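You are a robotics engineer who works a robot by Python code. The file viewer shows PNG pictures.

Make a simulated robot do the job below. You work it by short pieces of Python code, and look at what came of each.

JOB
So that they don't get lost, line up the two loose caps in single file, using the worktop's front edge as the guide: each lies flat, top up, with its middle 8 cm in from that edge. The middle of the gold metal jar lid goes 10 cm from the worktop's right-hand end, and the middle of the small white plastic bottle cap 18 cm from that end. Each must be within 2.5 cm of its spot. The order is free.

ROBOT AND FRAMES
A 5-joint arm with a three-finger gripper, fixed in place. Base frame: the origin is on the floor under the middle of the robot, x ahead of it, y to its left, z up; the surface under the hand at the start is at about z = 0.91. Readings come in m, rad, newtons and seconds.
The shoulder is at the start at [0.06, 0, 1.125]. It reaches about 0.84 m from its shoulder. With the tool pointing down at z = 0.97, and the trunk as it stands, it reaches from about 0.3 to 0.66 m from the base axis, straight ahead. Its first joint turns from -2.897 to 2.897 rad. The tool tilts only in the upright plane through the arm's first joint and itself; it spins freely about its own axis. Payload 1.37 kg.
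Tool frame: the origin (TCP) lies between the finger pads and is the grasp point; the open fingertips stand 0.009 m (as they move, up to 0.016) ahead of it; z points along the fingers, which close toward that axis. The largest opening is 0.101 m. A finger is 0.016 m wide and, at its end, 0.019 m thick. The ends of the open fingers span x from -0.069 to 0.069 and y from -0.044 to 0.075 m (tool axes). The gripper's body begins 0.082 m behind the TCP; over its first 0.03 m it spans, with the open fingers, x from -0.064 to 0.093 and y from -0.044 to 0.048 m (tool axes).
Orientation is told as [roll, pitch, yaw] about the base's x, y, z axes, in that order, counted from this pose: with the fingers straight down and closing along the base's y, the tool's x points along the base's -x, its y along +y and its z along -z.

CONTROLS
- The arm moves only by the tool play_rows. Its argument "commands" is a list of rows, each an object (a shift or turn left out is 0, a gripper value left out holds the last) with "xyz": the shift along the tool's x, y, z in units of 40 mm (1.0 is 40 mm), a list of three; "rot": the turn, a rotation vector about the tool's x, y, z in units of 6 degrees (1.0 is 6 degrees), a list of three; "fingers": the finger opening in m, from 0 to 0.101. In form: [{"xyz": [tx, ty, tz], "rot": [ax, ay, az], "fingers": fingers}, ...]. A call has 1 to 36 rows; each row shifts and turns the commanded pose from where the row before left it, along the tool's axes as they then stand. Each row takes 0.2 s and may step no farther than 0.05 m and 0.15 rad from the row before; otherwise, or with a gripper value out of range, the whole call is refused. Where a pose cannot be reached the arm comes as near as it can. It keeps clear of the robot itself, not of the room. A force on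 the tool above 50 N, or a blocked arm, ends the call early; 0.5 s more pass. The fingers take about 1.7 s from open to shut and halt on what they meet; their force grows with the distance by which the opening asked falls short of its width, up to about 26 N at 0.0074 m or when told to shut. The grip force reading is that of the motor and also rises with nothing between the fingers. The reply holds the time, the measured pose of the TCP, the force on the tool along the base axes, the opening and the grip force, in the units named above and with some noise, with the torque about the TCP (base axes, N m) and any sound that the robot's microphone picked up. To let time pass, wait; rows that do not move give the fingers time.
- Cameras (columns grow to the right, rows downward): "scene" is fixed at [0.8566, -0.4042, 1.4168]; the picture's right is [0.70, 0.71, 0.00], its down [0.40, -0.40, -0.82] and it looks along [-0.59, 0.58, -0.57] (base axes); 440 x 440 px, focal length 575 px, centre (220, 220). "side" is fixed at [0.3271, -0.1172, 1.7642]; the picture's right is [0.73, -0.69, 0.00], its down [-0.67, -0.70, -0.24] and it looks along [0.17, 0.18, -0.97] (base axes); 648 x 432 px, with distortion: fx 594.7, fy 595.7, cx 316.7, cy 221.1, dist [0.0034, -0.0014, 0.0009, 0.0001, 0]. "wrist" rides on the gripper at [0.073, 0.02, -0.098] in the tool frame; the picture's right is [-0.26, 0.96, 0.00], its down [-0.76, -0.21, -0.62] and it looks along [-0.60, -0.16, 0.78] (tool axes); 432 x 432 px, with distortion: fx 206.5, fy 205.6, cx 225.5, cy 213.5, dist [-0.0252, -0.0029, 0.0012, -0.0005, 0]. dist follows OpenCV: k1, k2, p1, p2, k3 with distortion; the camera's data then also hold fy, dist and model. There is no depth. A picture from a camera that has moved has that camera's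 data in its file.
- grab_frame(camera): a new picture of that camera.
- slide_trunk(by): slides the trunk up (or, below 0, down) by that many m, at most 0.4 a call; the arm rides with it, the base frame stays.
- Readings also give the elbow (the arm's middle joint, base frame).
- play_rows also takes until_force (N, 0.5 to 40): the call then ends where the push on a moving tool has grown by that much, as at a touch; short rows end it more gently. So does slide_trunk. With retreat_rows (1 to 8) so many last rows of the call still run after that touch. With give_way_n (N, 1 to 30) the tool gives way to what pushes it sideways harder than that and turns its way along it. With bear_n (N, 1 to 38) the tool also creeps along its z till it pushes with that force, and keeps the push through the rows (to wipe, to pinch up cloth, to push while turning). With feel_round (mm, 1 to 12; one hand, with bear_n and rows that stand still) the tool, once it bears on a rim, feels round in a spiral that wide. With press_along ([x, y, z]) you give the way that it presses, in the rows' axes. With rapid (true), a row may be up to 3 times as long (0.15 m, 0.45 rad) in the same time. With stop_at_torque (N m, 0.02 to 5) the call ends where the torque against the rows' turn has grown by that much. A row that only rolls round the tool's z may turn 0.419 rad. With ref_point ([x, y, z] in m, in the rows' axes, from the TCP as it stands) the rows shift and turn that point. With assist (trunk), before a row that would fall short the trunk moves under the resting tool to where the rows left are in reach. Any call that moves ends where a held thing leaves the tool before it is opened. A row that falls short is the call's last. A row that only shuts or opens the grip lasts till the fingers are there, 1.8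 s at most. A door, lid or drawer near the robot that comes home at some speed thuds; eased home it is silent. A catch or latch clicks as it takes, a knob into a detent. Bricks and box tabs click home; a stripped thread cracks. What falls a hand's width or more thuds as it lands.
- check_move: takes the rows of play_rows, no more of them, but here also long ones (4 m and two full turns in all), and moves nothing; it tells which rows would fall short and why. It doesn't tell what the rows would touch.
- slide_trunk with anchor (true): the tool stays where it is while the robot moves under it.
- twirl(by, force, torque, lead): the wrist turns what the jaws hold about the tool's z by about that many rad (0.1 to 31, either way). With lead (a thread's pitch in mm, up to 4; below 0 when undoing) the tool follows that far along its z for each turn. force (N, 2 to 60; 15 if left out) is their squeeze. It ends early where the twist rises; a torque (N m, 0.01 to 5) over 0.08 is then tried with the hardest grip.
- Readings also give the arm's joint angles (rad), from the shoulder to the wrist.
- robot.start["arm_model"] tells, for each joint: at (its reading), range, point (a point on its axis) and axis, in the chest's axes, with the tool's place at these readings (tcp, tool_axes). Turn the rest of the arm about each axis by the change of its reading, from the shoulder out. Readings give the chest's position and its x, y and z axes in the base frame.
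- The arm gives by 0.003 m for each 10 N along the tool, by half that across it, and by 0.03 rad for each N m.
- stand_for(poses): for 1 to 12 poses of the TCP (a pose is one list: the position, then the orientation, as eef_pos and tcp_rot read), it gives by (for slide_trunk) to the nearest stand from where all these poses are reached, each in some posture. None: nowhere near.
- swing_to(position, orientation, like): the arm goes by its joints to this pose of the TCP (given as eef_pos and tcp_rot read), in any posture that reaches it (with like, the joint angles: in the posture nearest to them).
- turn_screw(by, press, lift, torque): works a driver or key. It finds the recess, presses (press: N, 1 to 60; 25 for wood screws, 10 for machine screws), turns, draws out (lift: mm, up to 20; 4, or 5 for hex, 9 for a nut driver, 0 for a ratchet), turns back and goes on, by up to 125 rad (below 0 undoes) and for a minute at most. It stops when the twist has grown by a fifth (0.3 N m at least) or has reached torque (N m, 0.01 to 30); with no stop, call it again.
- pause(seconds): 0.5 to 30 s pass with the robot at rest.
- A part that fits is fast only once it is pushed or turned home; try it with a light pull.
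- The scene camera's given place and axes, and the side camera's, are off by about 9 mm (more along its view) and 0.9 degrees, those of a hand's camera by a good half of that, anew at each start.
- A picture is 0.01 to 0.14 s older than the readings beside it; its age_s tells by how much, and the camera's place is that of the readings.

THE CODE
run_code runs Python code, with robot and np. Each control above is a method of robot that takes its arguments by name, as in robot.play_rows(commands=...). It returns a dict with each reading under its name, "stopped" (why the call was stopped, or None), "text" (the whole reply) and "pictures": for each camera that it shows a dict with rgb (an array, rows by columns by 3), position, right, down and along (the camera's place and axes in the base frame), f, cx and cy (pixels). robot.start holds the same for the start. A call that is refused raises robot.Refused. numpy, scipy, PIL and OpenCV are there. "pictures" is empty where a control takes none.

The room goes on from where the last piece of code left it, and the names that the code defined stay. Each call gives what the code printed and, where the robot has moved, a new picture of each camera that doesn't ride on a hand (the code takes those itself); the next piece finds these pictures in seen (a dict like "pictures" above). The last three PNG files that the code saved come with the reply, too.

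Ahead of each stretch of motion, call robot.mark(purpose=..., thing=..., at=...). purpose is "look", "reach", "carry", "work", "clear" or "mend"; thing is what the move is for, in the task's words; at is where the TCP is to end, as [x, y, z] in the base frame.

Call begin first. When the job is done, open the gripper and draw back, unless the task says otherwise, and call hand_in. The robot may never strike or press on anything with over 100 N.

Request:
begin()

```text
The code runs in /workdir/runs/start0.
time_s: 0.0
eef_pos: [0.3735, 0.2243, 1.1728]
tcp_rot: [-0.001, 0.0, 0.0]
wrist_force: [0.0, -1.0, -0.2]
wrist_torque: [-0.01, -0.01, -0.01]
opening: 0.0984
finger_force: 0.0
joint angles: [-0.618, 0.262, 0.0, 1.571, 0.0, 1.309, 0.618]
elbow: [0.1595, 0.0697, 1.4414]
trunk travel left (down, up): [-0.524, 0.066]
chest position: [0.0003, 0.0011, 1.1255]
chest axes: [[1.0, 0.0, 0.0004], [0.0, 1.0, -0.0012], [-0.0004, 0.0012, 1.0]]
at 0 s; pictures: scene, side
```

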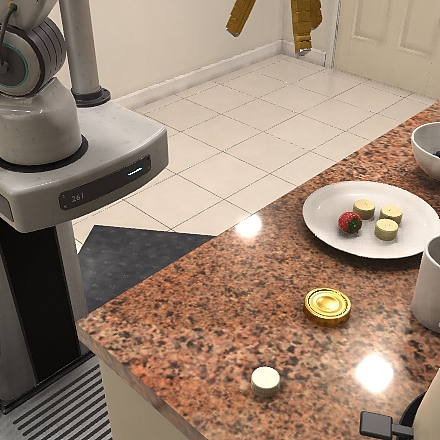

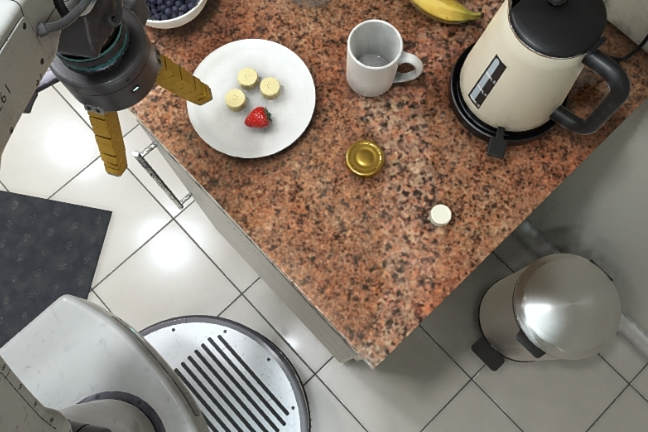

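```python
import cv2, json
from PIL import Image
print(robot.start.keys())
for k,v in robot.start.items():
    if k not in('pictures','text'): print(k,v)
for n,p in robot.start['pictures'].items():
    print(n,{k:v for k,v in p.items() if k!='rgb'})
P=dict(robot.start['pictures'])
w=robot.grab_frame(camera='wrist')
P['wrist']=w['pictures']['wrist']
print({k:v for k,v in P['wrist'].items() if k!='rgb'})
for n,p in P.items():
    Image.fromarray(p['rgb']).resize((p['rgb'].shape[1]*2,p['rgb'].shape[0]*2),Image.LANCZOS).save(n+'.png')
```

```text
dict_keys(['stopped', 'text', 'time_s', 'eef_pos', 'tcp_rot', 'wrist_force', 'wrist_torque', 'opening', 'finger_force', 'joint angles', 'elbow', 'trunk travel left (down, up)', 'chest position', 'chest axes', 'pictures', 'arm_model'])
stopped None
time_s 0.0
eef_pos [0.3735, 0.2243, 1.1728]
tcp_rot [-0.001, 0.0, 0.0]
wrist_force [0.0, -1.0, -0.2]
wrist_torque [-0.01, -0.01, -0.01]
opening 0.0984
finger_force 0.0
joint angles [-0.618, 0.262, 0.0, 1.571, 0.0, 1.309, 0.618]
elbow [0.1595, 0.0697, 1.4414]
trunk travel left (down, up) [-0.524, 0.066]
chest position [0.0003, 0.0011, 1.1255]
chest axes [[1.0, 0.0, 0.0004], [0.0, 1.0, -0.0012], [-0.0004, 0.0012, 1.0]]
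arm_model {'at': [-0.6175, 0.26145, 0.0, 1.5701, 0.0, 1.3097, 0.61732], 'range': [[-2.86234, 2.86234], [-1.46608, 2.05949], [0.0, 0.0], [0.03491, 2.56563], [0.0, 0.0], [-2.00713, 2.00713], [-3.00197, 3.00197]], 'point': [[0.0603, -0.0012, -0.1563], [0.0604, -0.0014, 0.0001], [0.0818, 0.0137, 0.098], [0.1593, 0.0684, 0.3173], [0.233, 0.1207, 0.3295], [0.374, 0.2209, 0.2834], [0.374, 0.221, 0.2134]], 'axis': [[-0.0004, 0.0012, -1.0], [-0.5789, 0.8154, 0.0012], [0.0, 0.0, 0.0], [-0.5789, 0.8154, 0.0012], [0.0, 0.0, 0.0], [-0.5789, 0.8154, 0.0012], [-0.0002, 0.0014, -1.0]], 'slides': [False, False, False, False, False, False, False], 'tcp': [0.374, 0.2212, 0.0485], 'tool_axes': [[-1.0, 0.0, 0.0002], [0.0, 1.0, 0.0014], [-0.0002, 0.0014, -1.0]]}
scene {'position': array([ 0.8566, -0.4042,  1.4168]), 'right': array([0.7038, 0.7104, 0.    ]), 'down': array([ 0.4022, -0.3984, -0.8243]), 'along': array([-0.5856,  0.5802, -0.5661]), 'f': 575.3, 'cx': 220.0, 'cy': 220.0, 'age_s': 0.115}
wrist {'position': array([0.3001, 0.2439, 1.2716]), 'right': array([0.2645, 0.9644, 0.    ]), 'down': array([ 0.7558, -0.2073,  0.6211]), 'along': array([ 0.599 , -0.1642, -0.7837]), 'f': 206.5, 'cx': 225.5, 'cy': 213.5, 'fy': 205.6, 'dist': array([-0.0252, -0.0029,  0.0012, -0.0005,  0.    ]), 'model': 'radial', 'age_s': 0.039}
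side {'position': array([ 0.3271, -0.1172,  1.7642]), 'right': array([ 0.7266, -0.687 ,  0.    ]), 'down': array([-0.6661, -0.7045, -0.2447]), 'along': array([ 0.1681,  0.1778, -0.9696]), 'f': 594.7, 'cx': 316.7, 'cy': 221.1, 'fy': 595.7, 'dist': array([ 0.0034, -0.0014,  0.0009,  0.0001,  0.    ]), 'model': 'radial', 'age_s': 0.1}
{'position': array([0.3001, 0.2439, 1.2716]), 'right': array([0.2645, 0.9644, 0.    ]), 'down': array([ 0.7558, -0.2073,  0.6211]), 'along': array([ 0.599 , -0.1642, -0.7837]), 'f': 206.5, 'cx': 225.5, 'cy': 213.5, 'fy': 205.6, 'dist': array([-0.0252, -0.0029,  0.0012, -0.0005,  0.    ]), 'model': 'radial', 'age_s': 0.039}
at 0 s; pictures: scene.png, wrist.png, side.png
```

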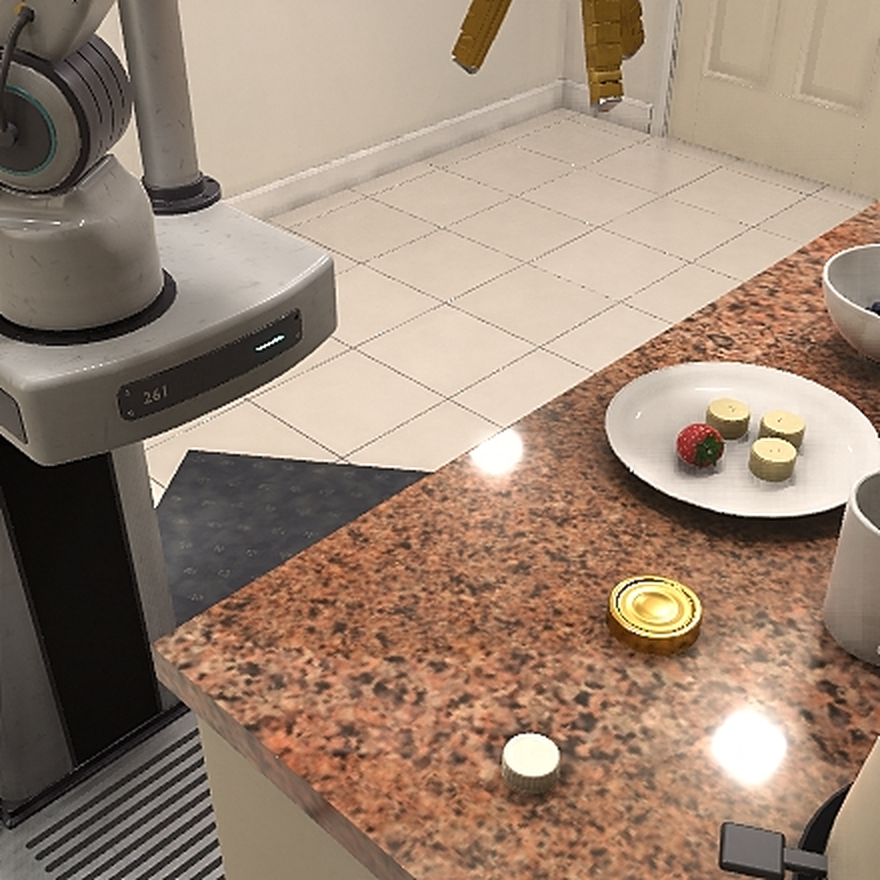

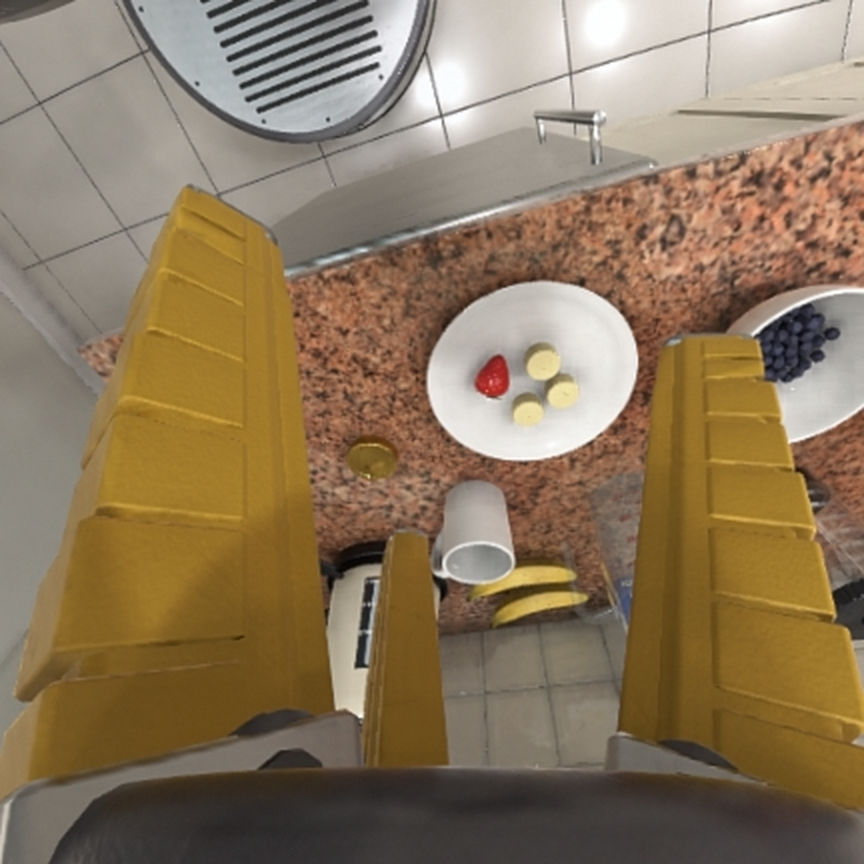

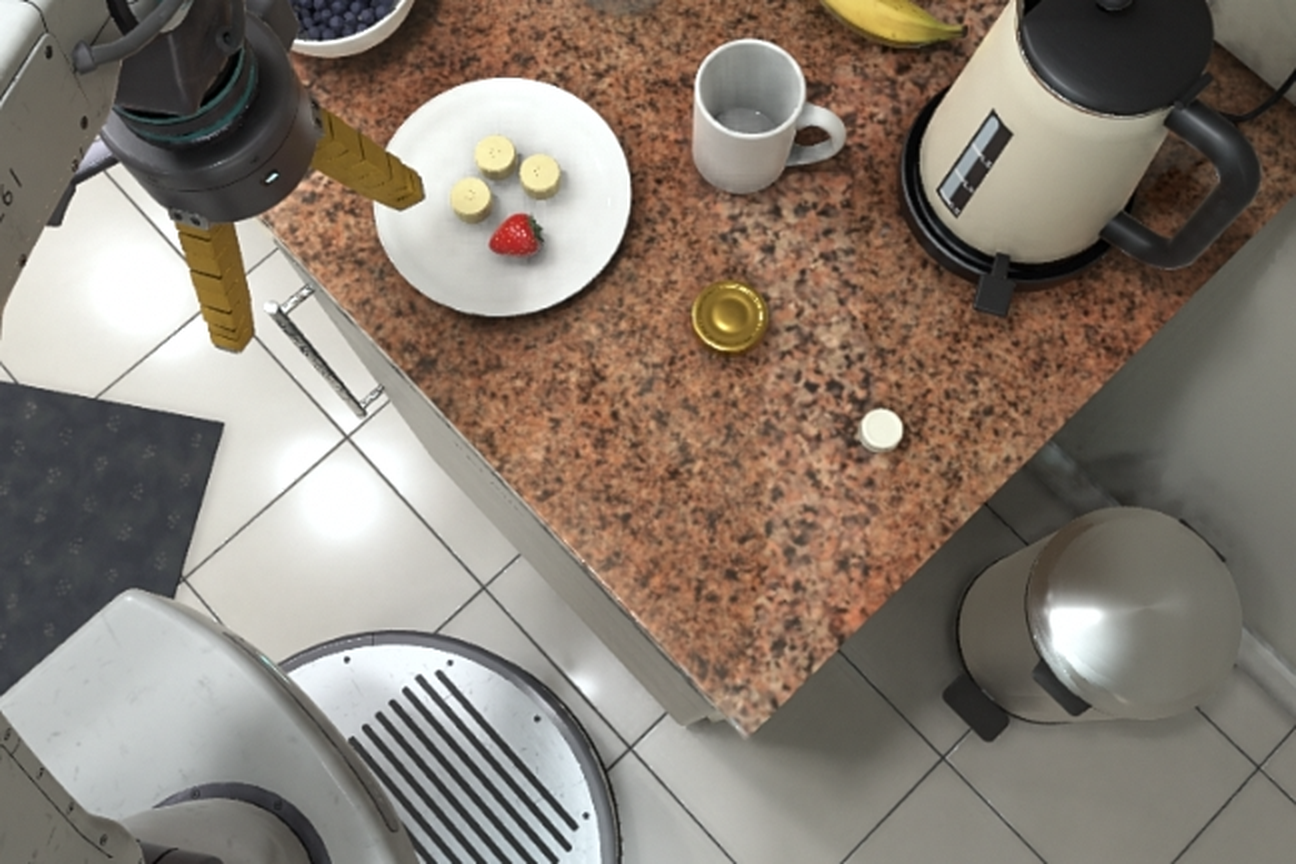

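```python
def Kof(p):
    return np.array([[p['f'],0,p['cx']],[0,p.get('fy',p['f']),p['cy']],[0,0,1.]]), np.array(p.get('dist',np.zeros(5)),float)
def Rof(p): return np.stack([p['right'],p['down'],p['along']],1)
def ray(p,uv):
    K,d=Kof(p)
    x=cv2.undistortPoints(np.array([[uv]],float),K,d)[0,0]
    r=Rof(p)@np.array([x[0],x[1],1.]); return np.array(p['position']),r/np.linalg.norm(r)
def bp(p,uv,z):
    o,r=ray(p,uv); return o+r*(z-o[2])/r[2]
def proj(p,X):
    K,d=Kof(p); X=np.atleast_2d(X)
    Xc=(X-p['position'])@Rof(p)
    return cv2.projectPoints(Xc.astype(float),np.zeros(3),np.zeros(3),K,d)[0][:,0]
def tri(obs):
    A=np.zeros((3,3));b=np.zeros(3);rs=[]
    for p,uv in obs:
        o,r=ray(p,uv);M=np.eye(3)-np.outer(r,r);A+=M;b+=M@o;rs.append((o,M))
    X=np.linalg.solve(A,b);return X,[round(float(np.linalg.norm(M@(X-o))),4) for o,M in rs]
np.set_printoptions(precision=4,suppress=True)
def crop(p,c,h,s,name):
    im=Image.fromarray(p['rgb']).crop((c[0]-h,c[1]-h,c[0]+h,c[1]+h)).resize((2*h*s,2*h*s),Image.BICUBIC)
    if name: im.save(name)
    return im
S,D,W=P['scene'],P['side'],P['wrist']
print('lid',tri([(S,(327.5,302)),(D,(365,157.5)),(W,(186,229))]))
print('lid',tri([(S,(327.5,302)),(D,(365,157.5))]))
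print('cap',tri([(S,(265.3,377)),(D,(440.5,214))]))
print('corner',tri([(S,(77,322.5)),(D,(374,368))]))
print('corner',tri([(S,(77,322.5)),(D,(374,368)),(W,(39,174))]))
print('straw',tri([(S,(349,222)),(D,(257,117)),(W,(246,188))]))
for n,p,pts in [('S',S,[(77,322.5),(215,236),(438,102),(205,439)]),('D',D,[(374,368),(131,108),(250,235),(647,100),(500,244)]),('W',W,[(39,174),(145,139),(330,84),(431,60)])]:
    for uv in pts: print(n,uv,bp(p,uv,0.91))
ims=[crop(S,(327,306),36,6,None),crop(S,(265,381),36,6,None),crop(D,(365,158),36,6,None),crop(D,(440,215),36,6,None)]
o=Image.new('RGB',(864,864))
for i,im in enumerate(ims): o.paste(im,(432*(i%2),432*(i//2)))
o.save('c.png')
```

```text
lid (array([0.5834, 0.0638, 0.9291]), [0.0091, 0.0099, 0.0097])
lid (array([0.584 , 0.0517, 0.945 ]), [0.0029, 0.0029])
cap (array([ 0.6043, -0.0829,  0.9394]), [0.0032, 0.0032])
corner (array([ 0.3852, -0.1716,  0.9267]), [0.0045, 0.0045])
corner (array([ 0.3817, -0.1676,  0.9136]), [0.0092, 0.0065, 0.007])
straw (array([0.507 , 0.2181, 0.9386]), [0.0087, 0.0103, 0.0093])
S (77, 322.5) [ 0.3669 -0.1678  0.91  ]
S (215, 236) [0.3571 0.0802 0.91  ]
S (438, 102) [0.3442 0.7843 0.91  ]
S (205, 439) [ 0.5969 -0.168   0.91  ]
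D (374, 368) [ 0.3884 -0.1685  0.91  ]
D (131, 108) [0.3898 0.3697 0.91  ]
D (250, 235) [0.3894 0.0916 0.91  ]
D (647, 100) [ 0.9835 -0.173   0.91  ]
D (500, 244) [ 0.6468 -0.1703  0.91  ]
W (39, 174) [ 0.3817 -0.1611  0.91  ]
W (145, 139) [0.3784 0.0767 0.91  ]
W (330, 84) [0.3762 0.3868 0.91  ]
W (431, 60) [0.3791 0.5322 0.91  ]
at 0 s; pictures: c.png
```

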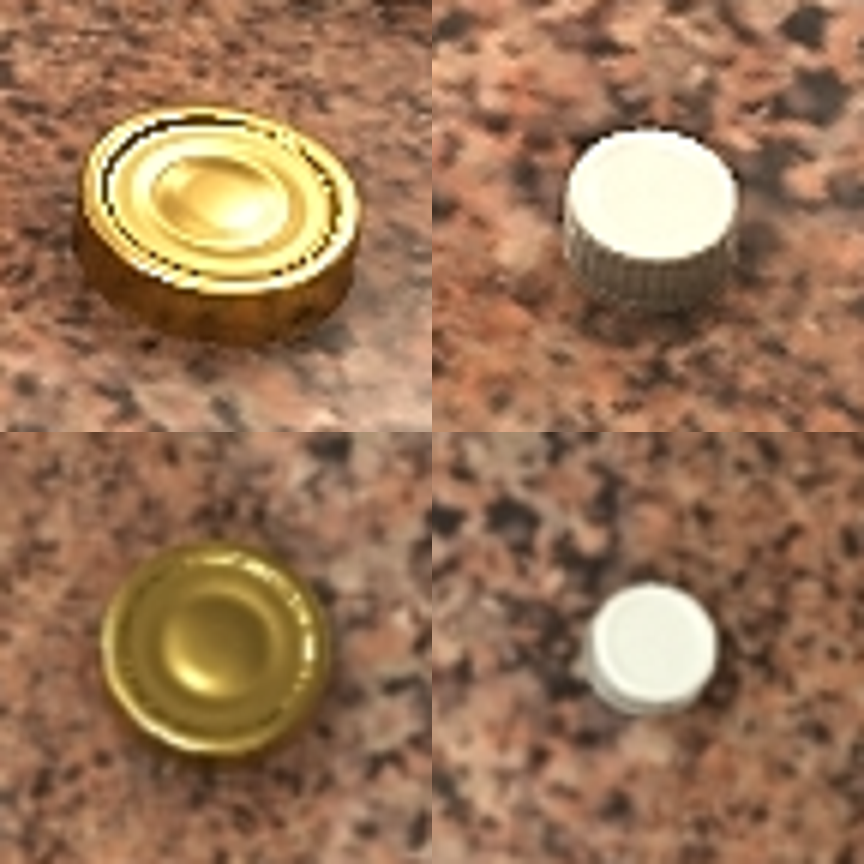

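```python
from scipy.spatial.transform import Rotation as Rot
from scipy.optimize import least_squares
def avgframe(cam,n=6):
    ps=[robot.grab_frame(camera=cam) for _ in range(n)]
    p=dict(ps[-1]['pictures'][cam]); p['rgb']=np.mean([q['pictures'][cam]['rgb'].astype(float) for q in ps],0).round().astype(np.uint8)
    for k in('position','right','down','along'): p[k]=np.mean([q['pictures'][cam][k] for q in ps],0)
    return p
S,D,W=avgframe('scene'),avgframe('side'),avgframe('wrist')
X0,X1,Y0,Y1,RES=0.33,0.83,-0.22,0.48,0.001
def ortho(p,z=0.91,res=RES,box=None):
    x0,x1,y0,y1=box or (X0,X1,Y0,Y1)
    xs=np.arange(x1,x0,-res);ys=np.arange(y1,y0,-res)
    G=np.stack(np.meshgrid(xs,ys,indexing='ij')+[np.full((len(xs),len(ys)),z)] if isinstance(np.meshgrid(xs,ys),list) else list(np.meshgrid(xs,ys,indexing='ij'))+[np.full((len(xs),len(ys)),z)],-1)
    Xc=(G.reshape(-1,3)-p['position'])@Rof(p)
    K,d=Kof(p); x=Xc[:,0]/Xc[:,2];y=Xc[:,1]/Xc[:,2];r2=x*x+y*y
    k=1+d[0]*r2+d[1]*r2**2
    u=K[0,0]*(x*k+2*d[2]*x*y+d[3]*(r2+2*x*x))+K[0,2]; v=K[1,1]*(y*k+d[2]*(r2+2*y*y)+2*d[3]*x*y)+K[1,2]
    bad=(Xc[:,2]<=0)|(r2>3); u[bad]=-9;v[bad]=-9
    return cv2.remap(p['rgb'],u.reshape(G.shape[:2]).astype(np.float32),v.reshape(G.shape[:2]).astype(np.float32),cv2.INTER_CUBIC)
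os_=[ortho(p) for p in (S,D,W)]
Image.fromarray(np.vstack(os_)).save('o.png')
print(robot.grab_frame(camera='side').get('time_s'))
```

```text
None
at 0 s; pictures: o.png
```

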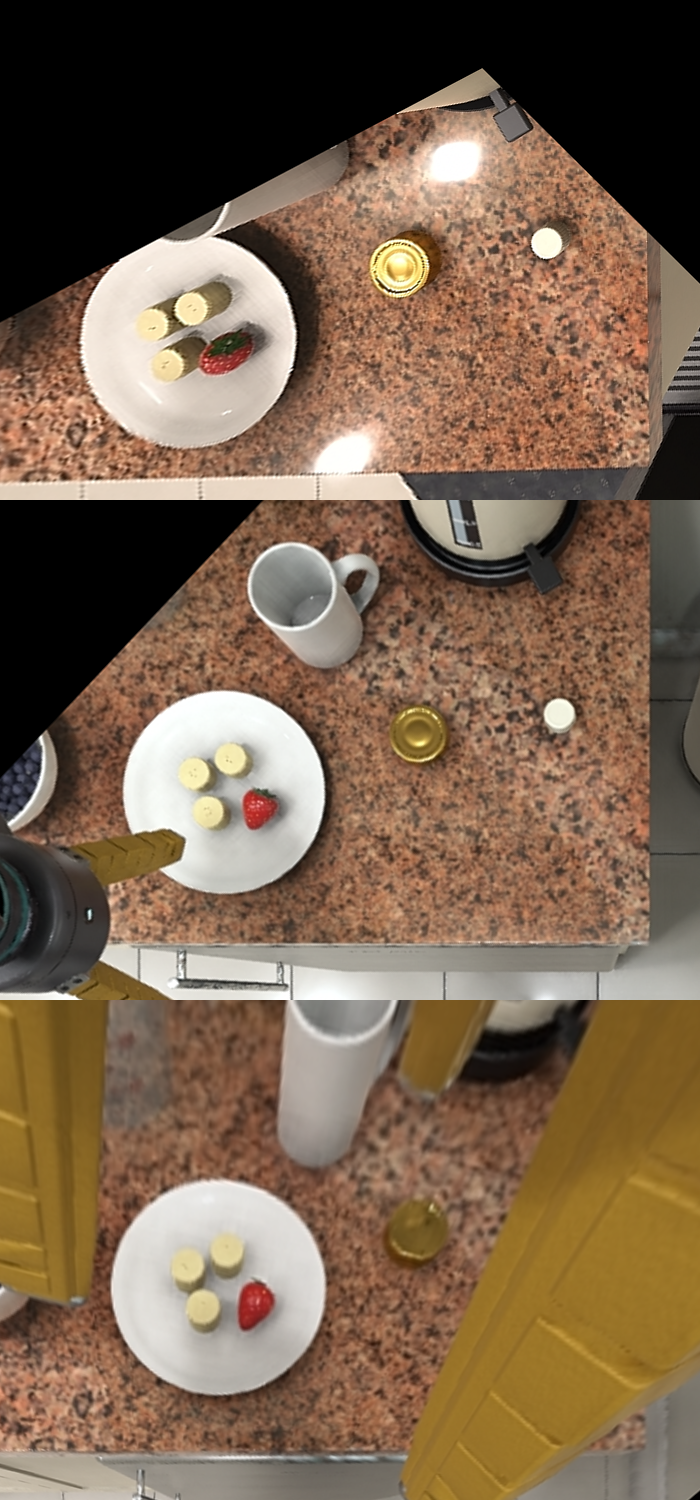

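```python
R0=np.diag([-1.,1,-1])
def toolR(rpy): return Rot.from_euler('xyz',rpy).as_matrix()@R0
def adj(p,e):  # e: shift and turn in the camera's own axes
    q=dict(p);R=Rof(p);U,_,Vt=np.linalg.svd(R);R=U@Vt
    q['position']=np.array(p['position'])+R@e[:3];R2=R@Rot.from_rotvec(e[3:]).as_matrix()
    q['right'],q['down'],q['along']=R2.T;return q
def feat(im,s):
    g=cv2.cvtColor(im,cv2.COLOR_RGB2GRAY).astype(np.float32)
    return cv2.GaussianBlur(g,(0,0),s)-cv2.GaussianBlur(g,(0,0),7)
def granite(im):
    f=cv2.GaussianBlur(im.astype(np.float32),(0,0),4);r,g,b=f[...,0]+1,f[...,1]+1,f[...,2]+1
    return (r>g*1.13)&(b>0.55*g)&(r>60)&(r<2*g)
def match(pa,pb,z=0.91,h=20,sr=35,s=1.5,thr=0.62,excl=()):
    A,B=ortho(pa,z),ortho(pb,z);a,b=feat(A,s),feat(B,s);ma,mb=granite(A),granite(B);out=[]
    for i in range(h,a.shape[0]-h,20):
        for j in range(h,a.shape[1]-h,20):
            if ma[i-h:i+h+1,j-h:j+h+1].mean()<0.97: continue
            i0,j0=max(0,i-h-sr),max(0,j-h-sr)
            r=cv2.matchTemplate(b[i0:i+h+sr+1,j0:j+h+sr+1],a[i-h:i+h+1,j-h:j+h+1],cv2.TM_CCOEFF_NORMED)
            _,m,_,(u,v)=cv2.minMaxLoc(r)
            if m<thr or u in(0,r.shape[1]-1) or v in (0,r.shape[0]-1): continue
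            du=0.5*(r[v,u-1]-r[v,u+1])/(r[v,u-1]-2*m+r[v,u+1]);dv=0.5*(r[v-1,u]-r[v+1,u])/(r[v-1,u]-2*m+r[v+1,u])
            ii,jj=i0+v+h,j0+u+h
            if mb[ii-h:ii+h+1,jj-h:jj+h+1].mean()<0.95: continue
            Xa=[X1-i*RES,Y1-j*RES,z];Xb=[X1-(ii+dv)*RES,Y1-(jj+du)*RES,z]
            out.append((proj(pa,np.array(Xa))[0],proj(pb,np.array(Xb))[0]))
    out=np.array(out)
    if len(out)>8:
        H,inl=cv2.findHomography(bpn(pa,out[:,0],z)[:,:2]*1000,bpn(pb,out[:,1],z)[:,:2]*1000,cv2.RANSAC,1.5); out=out[inl[:,0]>0]
    return out
def bpn(p,uv,z):
    K,d=Kof(p);x=cv2.undistortPoints(np.array(uv,float).reshape(-1,1,2),K,d)[:,0]
    r=np.c_[x,np.ones(len(x))]@Rof(p).T;o=np.array(p['position']);return o+r*((z-o[2])/r[:,2])[:,None]
V={'S':S,'D':D,'W0':W}
M={('S','D'):match(S,D),('W0','D'):match(W,D,s=2),('W0','S'):match(W,S,s=2)}
print({k:len(v) for k,v in M.items()})
def solve(zs=0.005,z0=0.91):
    ws=[k for k in V if k[0]=='W']
    def cams(x):
        c={'S':adj(V['S'],x[0:6]),'D':adj(V['D'],x[6:12])}
        for i,k in enumerate(ws): c[k]=adj(V[k],x[12:18]+x[19+6*i:25+6*i])
        return c
    sig=np.r_[[.005,.005,.008],[.009]*3,[.005,.005,.008],[.009]*3,[.003,.003,.004],[.005]*3,zs,np.tile([.0004]*3+[.001]*3,len(ws))]
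    def f(x):
        c=cams(x);z=z0+x[18];r=[x/sig]
        for (a,b),m in M.items():
            if len(m): r.append(((bpn(c[a],m[:,0],z)-bpn(c[b],m[:,1],z))[:,:2]/0.0008).ravel())
        return np.concatenate(r)
    s=least_squares(f,np.zeros(len(sig)),x_scale=sig)
    C=np.linalg.inv(s.jac.T@s.jac)
    print('z',z0+s.x[18],'+-',C[18,18]**.5,'rms mm',0.8*np.sqrt(np.mean(s.fun[len(sig):]**2)),'\n',(s.x/sig)[:18].round(1))
    return s.x,cams(s.x),z0+s.x[18]
E,C,ZT=solve()
lid,_=tri([(C['S'],(327.4,303)),(C['D'],(364.6,157.2))]);print('lid',lid,_)
cap,_=tri([(C['S'],(265.2,376.8)),(C['D'],(440.6,213.6))]);print('cap',cap,_)
for n,pts in [('S',[(77,322.5),(215,236),(438,102),(205,439)]),('D',[(374,368),(131,108),(250,235),(647,100),(500,244)]),('W0',[(39,174),(145,139),(330,84),(431,60)])]:
    print(n,bpn(C[n],pts,ZT))
```

```text
{('S', 'D'): 169, ('W0', 'D'): 106, ('W0', 'S'): 69}
z 0.9110638571863913 +- 0.0031186431450269878 rms mm 0.19487150965976704 
 [ 1.  -0.4  0.4 -1.5  1.4  0.8 -0.3  0.1 -1.1  0.2 -1.  -0.2 -0.6 -0.2
  0.8  0.2 -0.4 -0.3]
lid [0.5878 0.0676 0.9235] [0.0001, 0.0001]
cap [ 0.6076 -0.0725  0.9233] [0.0, 0.0]
S [[ 0.3842 -0.1622  0.9111]
 [ 0.38    0.0798  0.9111]
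 [ 0.3828  0.7567  0.9111]
 [ 0.6092 -0.1647  0.9111]]
D [[ 0.382  -0.1632  0.9111]
 [ 0.3816  0.3815  0.9111]
 [ 0.382   0.0994  0.9111]
 [ 0.9795 -0.1654  0.9111]
 [ 0.6419 -0.164   0.9111]]
W0 [[ 0.3812 -0.1602  0.9111]
 [ 0.3778  0.0756  0.9111]
 [ 0.3756  0.3821  0.9111]
 [ 0.3784  0.5254  0.9111]]
at 0 s; pictures: none, as the robot has not moved
```

```python
from scipy.interpolate import BSpline
cur={'p':np.array(robot.start['eef_pos']),'R':toolR(robot.start['tcp_rot'])}
def mkrows(pts,yaw=0.,f=None,step=0.035,nmin=2,f0=None):
    pts=np.array([cur['p']]+[np.array(q,float) for q in pts]);k=min(2,len(pts)-1)
    t=np.r_[[0]*k,np.linspace(0,1,len(pts)-k+1),[1]*k];c=BSpline(t,pts,k)(np.linspace(0,1,400))
    L=np.r_[0,np.cumsum(np.linalg.norm(np.diff(c,axis=0),axis=1))]
    n=max(nmin,int(np.ceil(L[-1]*1.35/step)));u=np.arange(1,n+1)/n;s=0.3*u+0.7*(3*u*u-2*u**3)
    Rg=toolR([0,0,yaw]);rv=Rot.from_matrix(cur['R'].T@Rg).as_rotvec()
    rows=[];p=cur['p'];R=cur['R']
    for si in s:
        q=np.array([np.interp(si*L[-1],L,c[:,i]) for i in range(3)]);Rn=cur['R']@Rot.from_rotvec(rv*si).as_matrix()
        row={'xyz':(R.T@(q-p)/0.04).tolist(),'rot':(Rot.from_matrix(R.T@Rn).as_rotvec()/np.radians(6)).tolist()}
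        if f is not None: row['fingers']=float(f)
        rows.append(row);p,R=q,Rn
    return rows
def play(rows,**kw):
    r=robot.play_rows(commands=rows,**kw);cur['p']=np.array(r['eef_pos']);cur['R']=toolR(r['tcp_rot']);print(r['text']);return r
goal=[0.588,0.0676,0.985]
rows=mkrows([[0.575,0.075,1.09],goal],f=0.08,step=0.04)
ck=robot.check_move(commands=rows);print(ck['text'])
print(robot.stand_for(poses=[[0.588,0.068,0.927,0,0,0],[0.462,-0.063,0.927,0,0,0],[0.608,-0.073,0.927,0,0,0],[0.462,0.017,0.927,0,0,0]])['text'])
```

```text
every row is in reach
by: 0.0
at 0 s; pictures: scene, side
```

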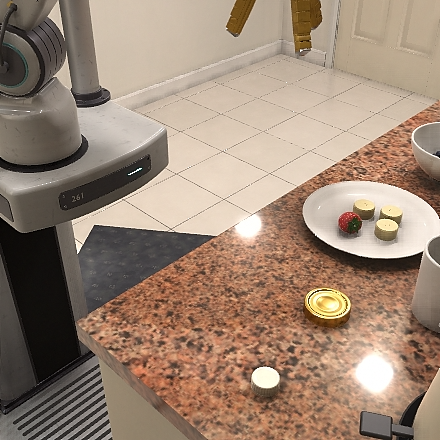

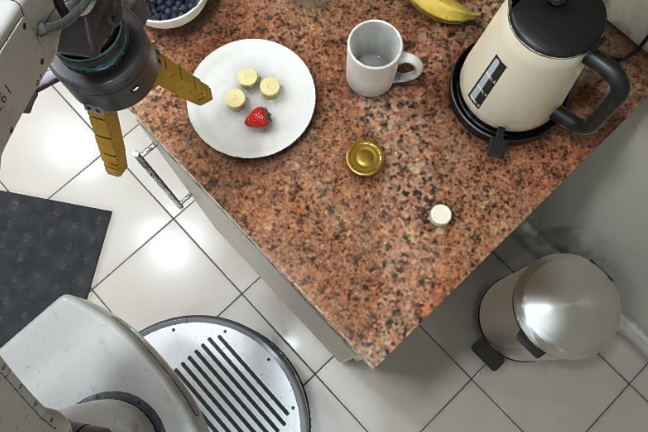

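```python
robot.mark(purpose='reach',thing='gold metal jar lid',at=goal)
r=play(rows)
V['W1']=avgframe('wrist')
def show(p,n,s=2): Image.fromarray(p['rgb']).resize((p['rgb'].shape[1]*s,p['rgb'].shape[0]*s),Image.LANCZOS).save(n)
show(V['W1'],'w.png')
```

```text
time_s: 3.5
eef_pos: [0.5883, 0.0659, 0.9849]
tcp_rot: [0.001, 0.0, 0.0]
wrist_force: [0.4, 0.7, 0.9]
wrist_torque: [0.03, 0.01, -0.01]
opening: 0.0787
finger_force: 1.7
joint angles: [-0.122, 0.88, 0.0, 1.178, 0.0, 1.082, 0.122]
elbow: [0.3405, 0.0341, 1.3117]
joints allow a turn about the tool's z of: [2.793, -3.142]
trunk travel left (down, up): [-0.524, 0.066]
chest position: [0.0001, 0.001, 1.1242]
chest axes: [[1.0, 0.0, -0.0004], [0.0, 1.0, -0.0009], [0.0004, 0.0009, 1.0]]
at 4 s; pictures: scene, side, w.png
```

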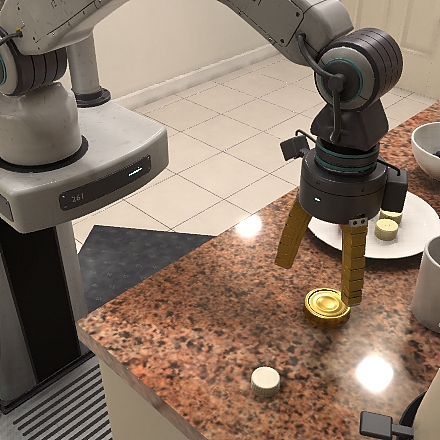

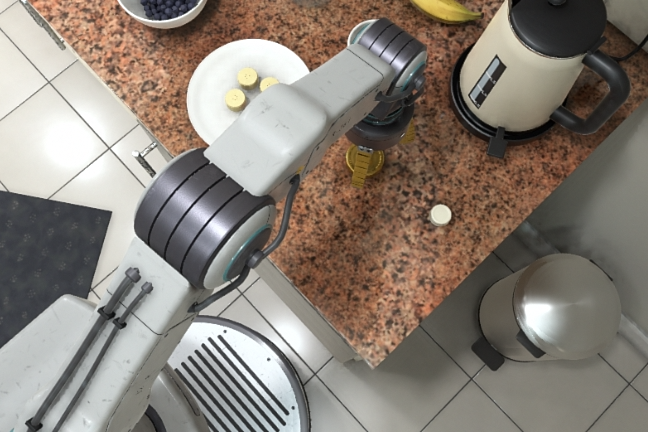

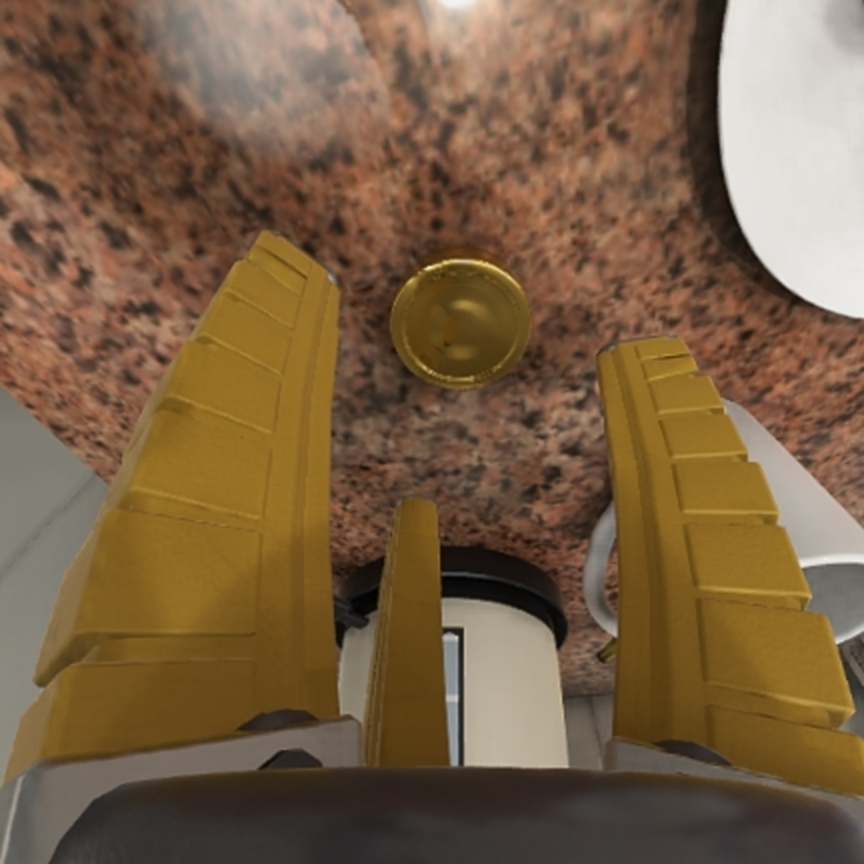

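```python
M[('W1','D')]=match(V['W1'],D);M[('W1','S')]=match(V['W1'],S)
print({k:len(v) for k,v in M.items()})
E,C,ZT=solve()
lid,_=tri([(C['S'],(327.4,303)),(C['D'],(364.6,157.2))]);print('lid',lid,_)
cap,_=tri([(C['S'],(265.2,376.8)),(C['D'],(440.6,213.6))]);print('cap',cap,_)
for n,pts in [('S',[(77,322.5),(215,236),(438,102),(205,439)]),('D',[(374,368),(131,108),(250,235),(647,100),(500,244)])]:
    print(n,bpn(C[n],pts,ZT))
def around(cs,X,rad,name,h=0.045,res=0.00025):
    ims=[]
    for c in cs:
        im=ortho(c,X[2],res,(X[0]-h,X[0]+h,X[1]-h,X[1]+h))[:int(2*h/res),:int(2*h/res)].copy();m=int(round(h/res))
        cv2.circle(im,(m,m),int(rad/res),(0,255,255),1);cv2.drawMarker(im,(m,m),(0,255,255));ims.append(im)
    o=np.hstack(ims)
    if name: Image.fromarray(o).save(name)
    return o
Image.fromarray(np.vstack([around([C['S'],C['D'],C['W1']],lid,0.028,None),around([C['S'],C['D'],C['W1']],cap,0.0155,None)])).save('a.png')
```

```text
{('S', 'D'): 169, ('W0', 'D'): 106, ('W0', 'S'): 69, ('W1', 'D'): 53, ('W1', 'S'): 36}
z 0.9119524861069815 +- 0.002492496491938947 rms mm 0.18711526222402225 
 [ 1.1 -0.6  0.7 -1.5  1.4  0.8 -0.4  0.1 -0.9  0.3 -1.  -0.2 -0.8 -0.2
  0.9  0.1 -0.2 -0.2]
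lid [0.5874 0.0678 0.9243] [0.0001, 0.0001]
cap [ 0.6072 -0.0719  0.9242] [0.0, 0.0]
S [[ 0.3844 -0.1614  0.912 ]
 [ 0.3802  0.0799  0.912 ]
 [ 0.3828  0.7547  0.912 ]
 [ 0.6089 -0.1638  0.912 ]]
D [[ 0.3822 -0.1624  0.912 ]
 [ 0.3817  0.3807  0.912 ]
 [ 0.3822  0.0995  0.912 ]
 [ 0.9781 -0.1644  0.912 ]
 [ 0.6414 -0.1631  0.912 ]]
at 4 s; pictures: a.png
```

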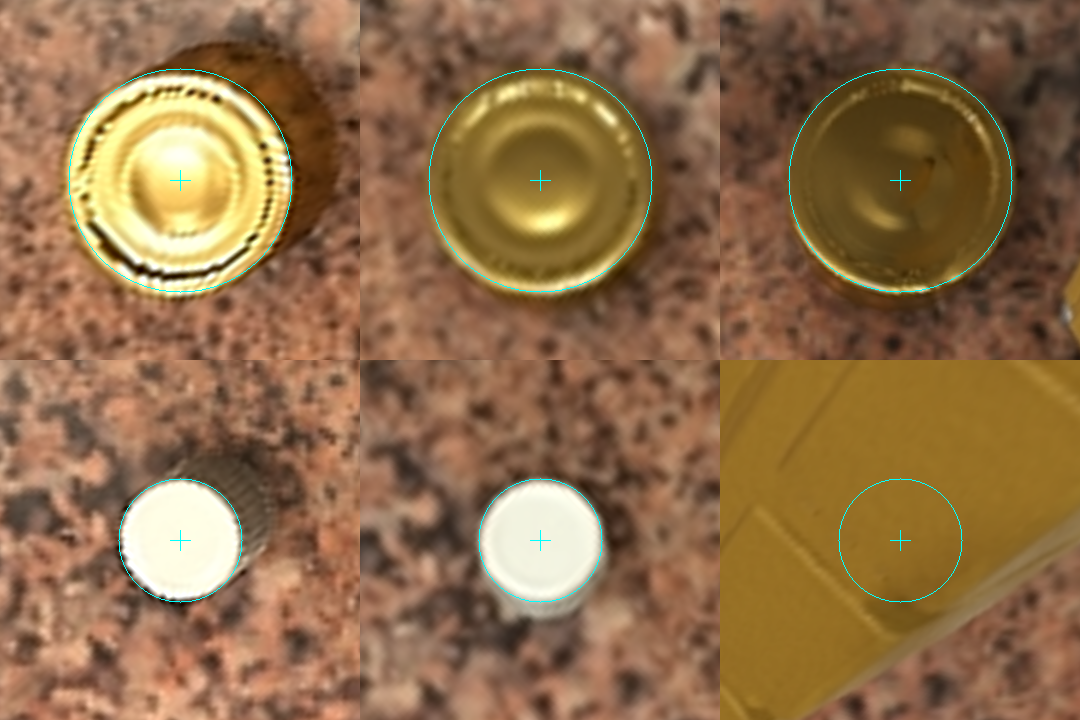

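```python
S1=adj(avgframe('scene'),E[0:6]);D1=adj(avgframe('side'),E[6:12])
def tips(p,R,op,ahead):
    out=[]
    for a in (90,-30,210):
        a=np.radians(a);e=np.array([np.cos(a),np.sin(a),0]);t=np.array([-e[1],e[0],0])
        out.append([p+R@(e*(op/2+dr)+t*w+[0,0,ahead]) for dr,w in((0.002,-.008),(0.002,.008),(.021,.008),(.021,-.008))])
    return np.array(out)
def over(c,T,cen,h,s):
    im=np.array(crop(c,cen,h,s,None))
    for t in T:
        uv=(proj(c,t)+0.5-np.array(cen)+h)*s-0.5
        cv2.polylines(im,[uv.round().astype(np.int32)],True,(0,255,255),1)
    return im
T=tips(cur['p'],cur['R'],0.079,0.011)
Image.fromarray(over(S1,T,(325,265),64,7)).save('a.png')
Image.fromarray(over(D1,T,(380,150),50,8)).save('b.png')
Image.fromarray(over(C['W1'],T,(235,190),120,4)).save('c.png')
```

```text
at 4 s; pictures: a.png, b.png, c.png
```

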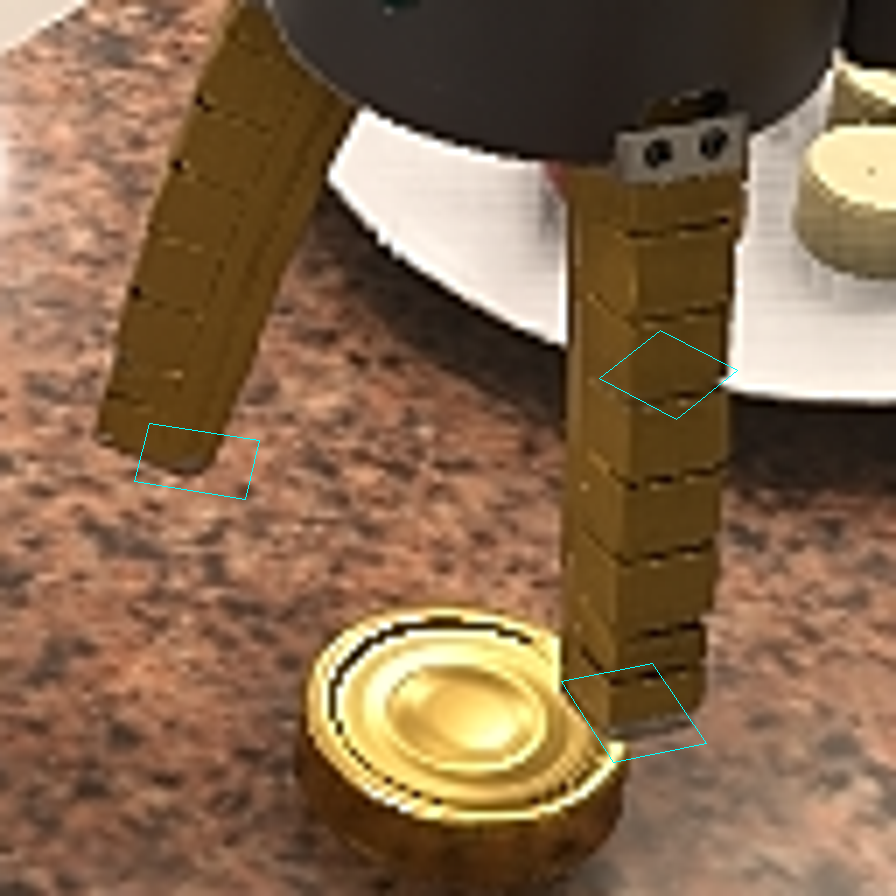

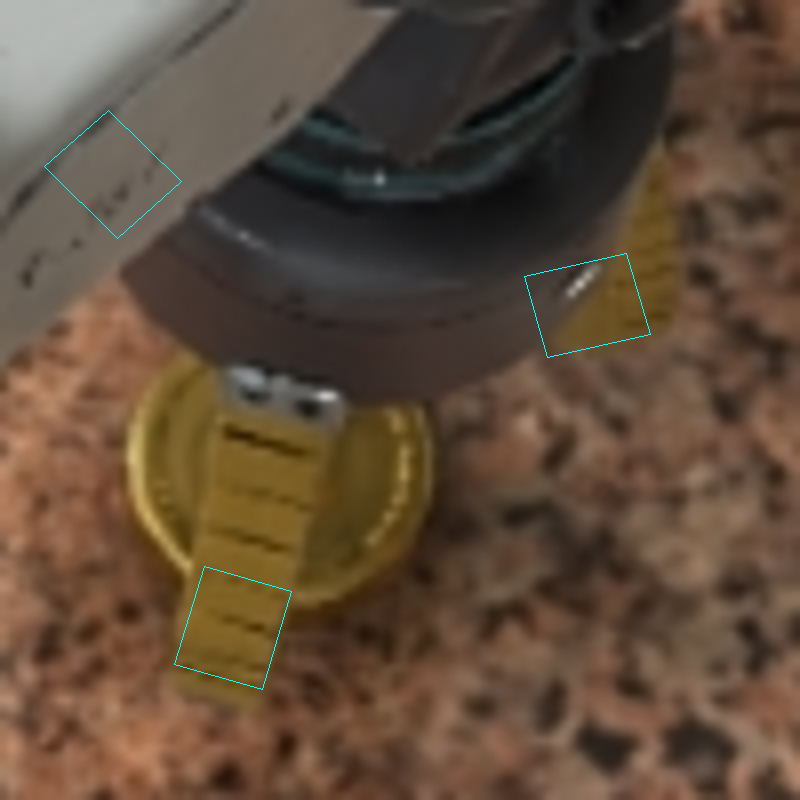

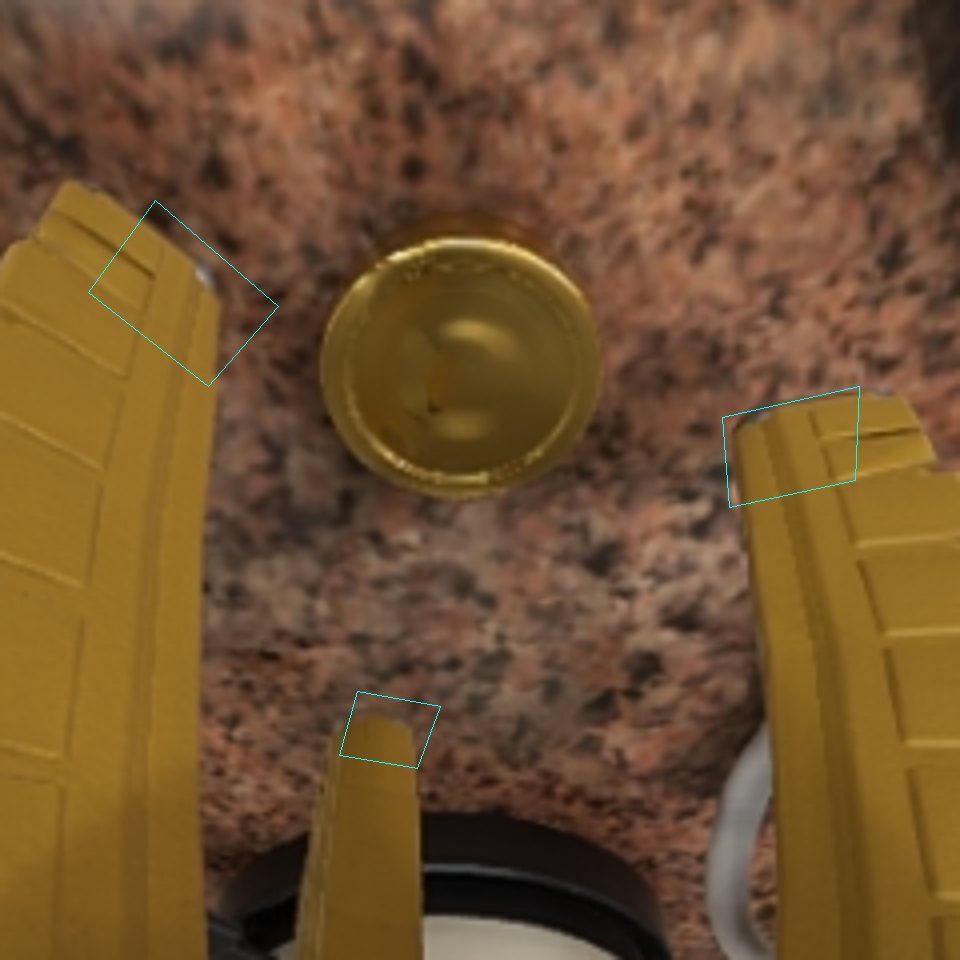

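```python
g=[0.5874,0.068,0.9265]
robot.mark(purpose='reach',thing='gold metal jar lid',at=g)
r=play(mkrows([g],f=0.07,step=0.015),until_force=5)
V['W2']=avgframe('wrist');show(V['W2'],'w.png')
crop(avgframe('scene'),(327,290),64,7,'a.png')
```

```text
time_s: 6.2
eef_pos: [0.5868, 0.069, 0.927]
tcp_rot: [-0.001, 0.0, 0.0]
wrist_force: [0.7, -0.4, -0.2]
wrist_torque: [0.0, -0.01, 0.0]
opening: 0.069
finger_force: 2.3
joint angles: [-0.127, 0.965, 0.0, 1.234, 0.0, 0.942, 0.127]
elbow: [0.3532, 0.0385, 1.2894]
joints allow a turn about the tool's z of: [2.793, -3.142]
trunk travel left (down, up): [-0.524, 0.066]
chest position: [0.0002, 0.001, 1.1242]
chest axes: [[1.0, 0.0, -0.0005], [0.0, 1.0, -0.0009], [0.0005, 0.0009, 1.0]]
at 6 s; pictures: scene, side, w.png, a.png
```

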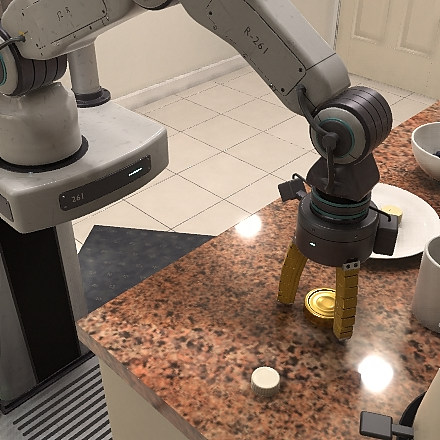

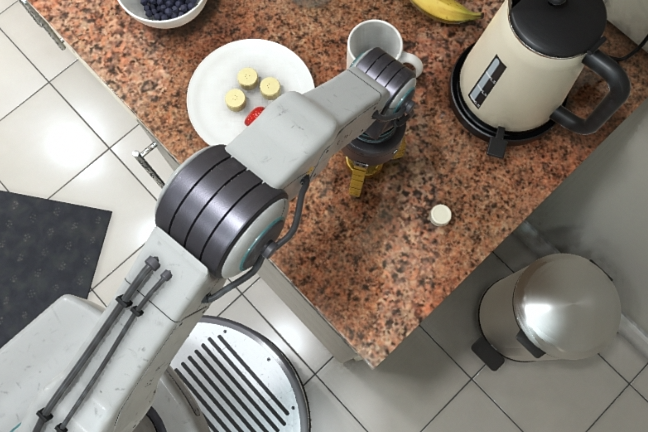

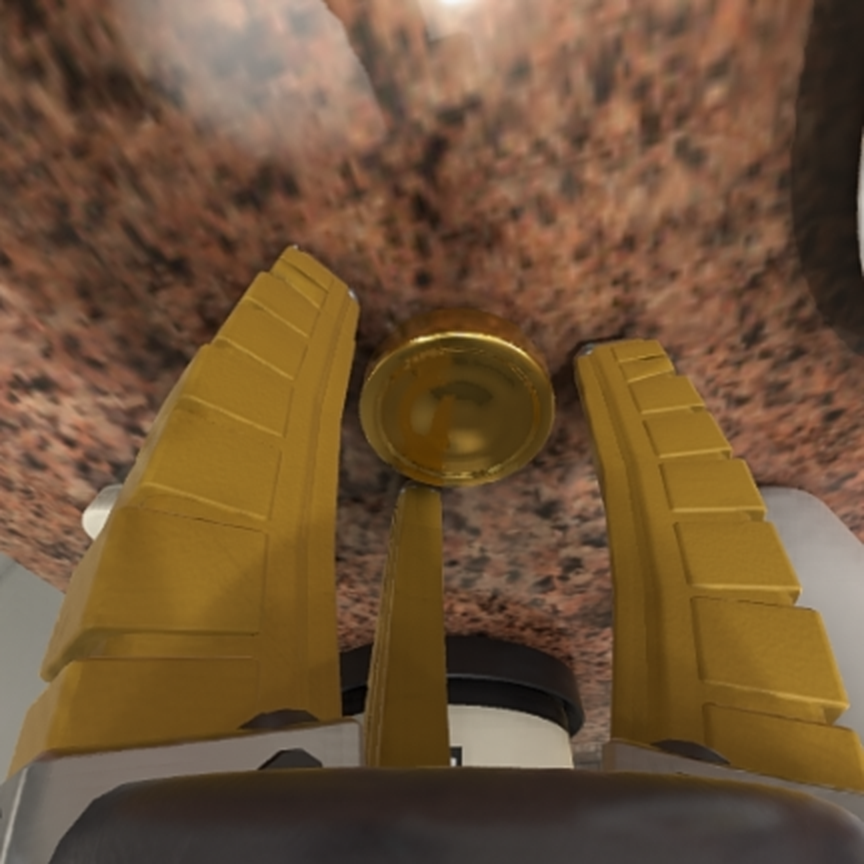

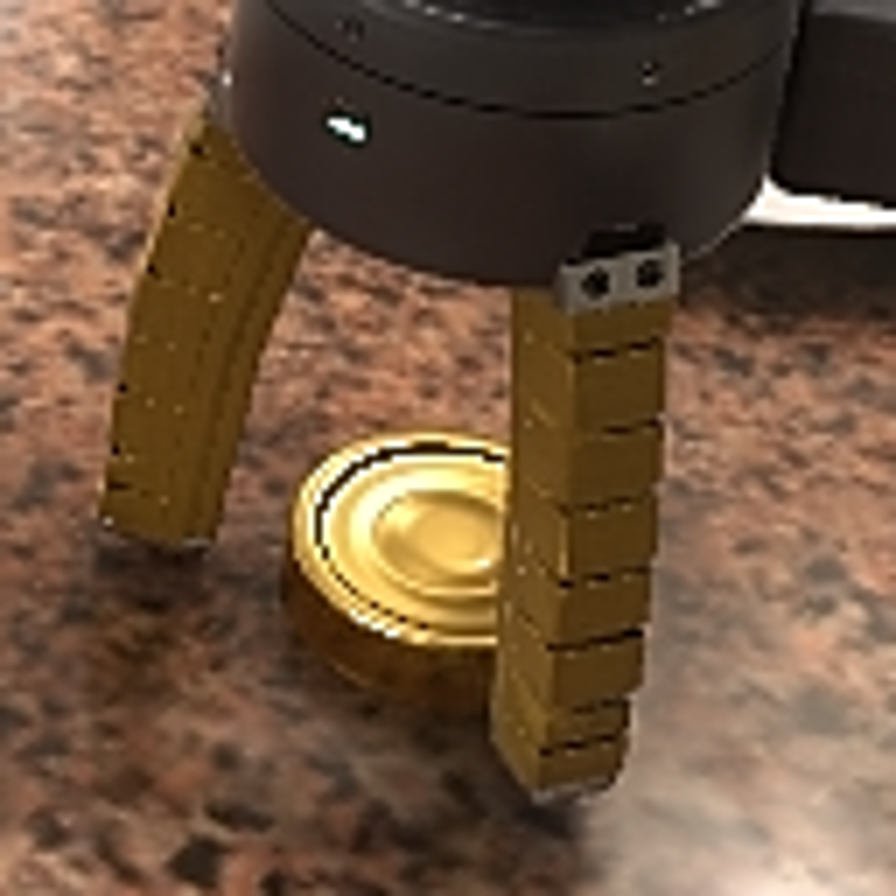

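```python
r=play([{'fingers':0.048},{},{}])
show(avgframe('wrist',2),'w.png');crop(avgframe('scene'),(327,290),64,7,'a.png')
```

```text
time_s: 7.8
eef_pos: [0.5888, 0.0694, 0.9287]
tcp_rot: [-0.001, 0.002, 0.0]
wrist_force: [-0.2, -0.5, 1.8]
mean force: [0.18, -0.04, 1.26]
wrist_torque: [-0.06, -0.02, 0.01]
opening: 0.0514
finger_force: 24.8
joint angles: [-0.127, 0.967, 0.0, 1.227, 0.0, 0.951, 0.127]
elbow: [0.3532, 0.0385, 1.2894]
joints allow a turn about the tool's z of: [2.793, -3.142]
trunk travel left (down, up): [-0.524, 0.066]
chest position: [0.0001, 0.001, 1.1242]
chest axes: [[1.0, 0.0, -0.0004], [0.0, 1.0, -0.0009], [0.0004, 0.0009, 1.0]]
at 8 s; pictures: scene, side, w.png, a.png
```

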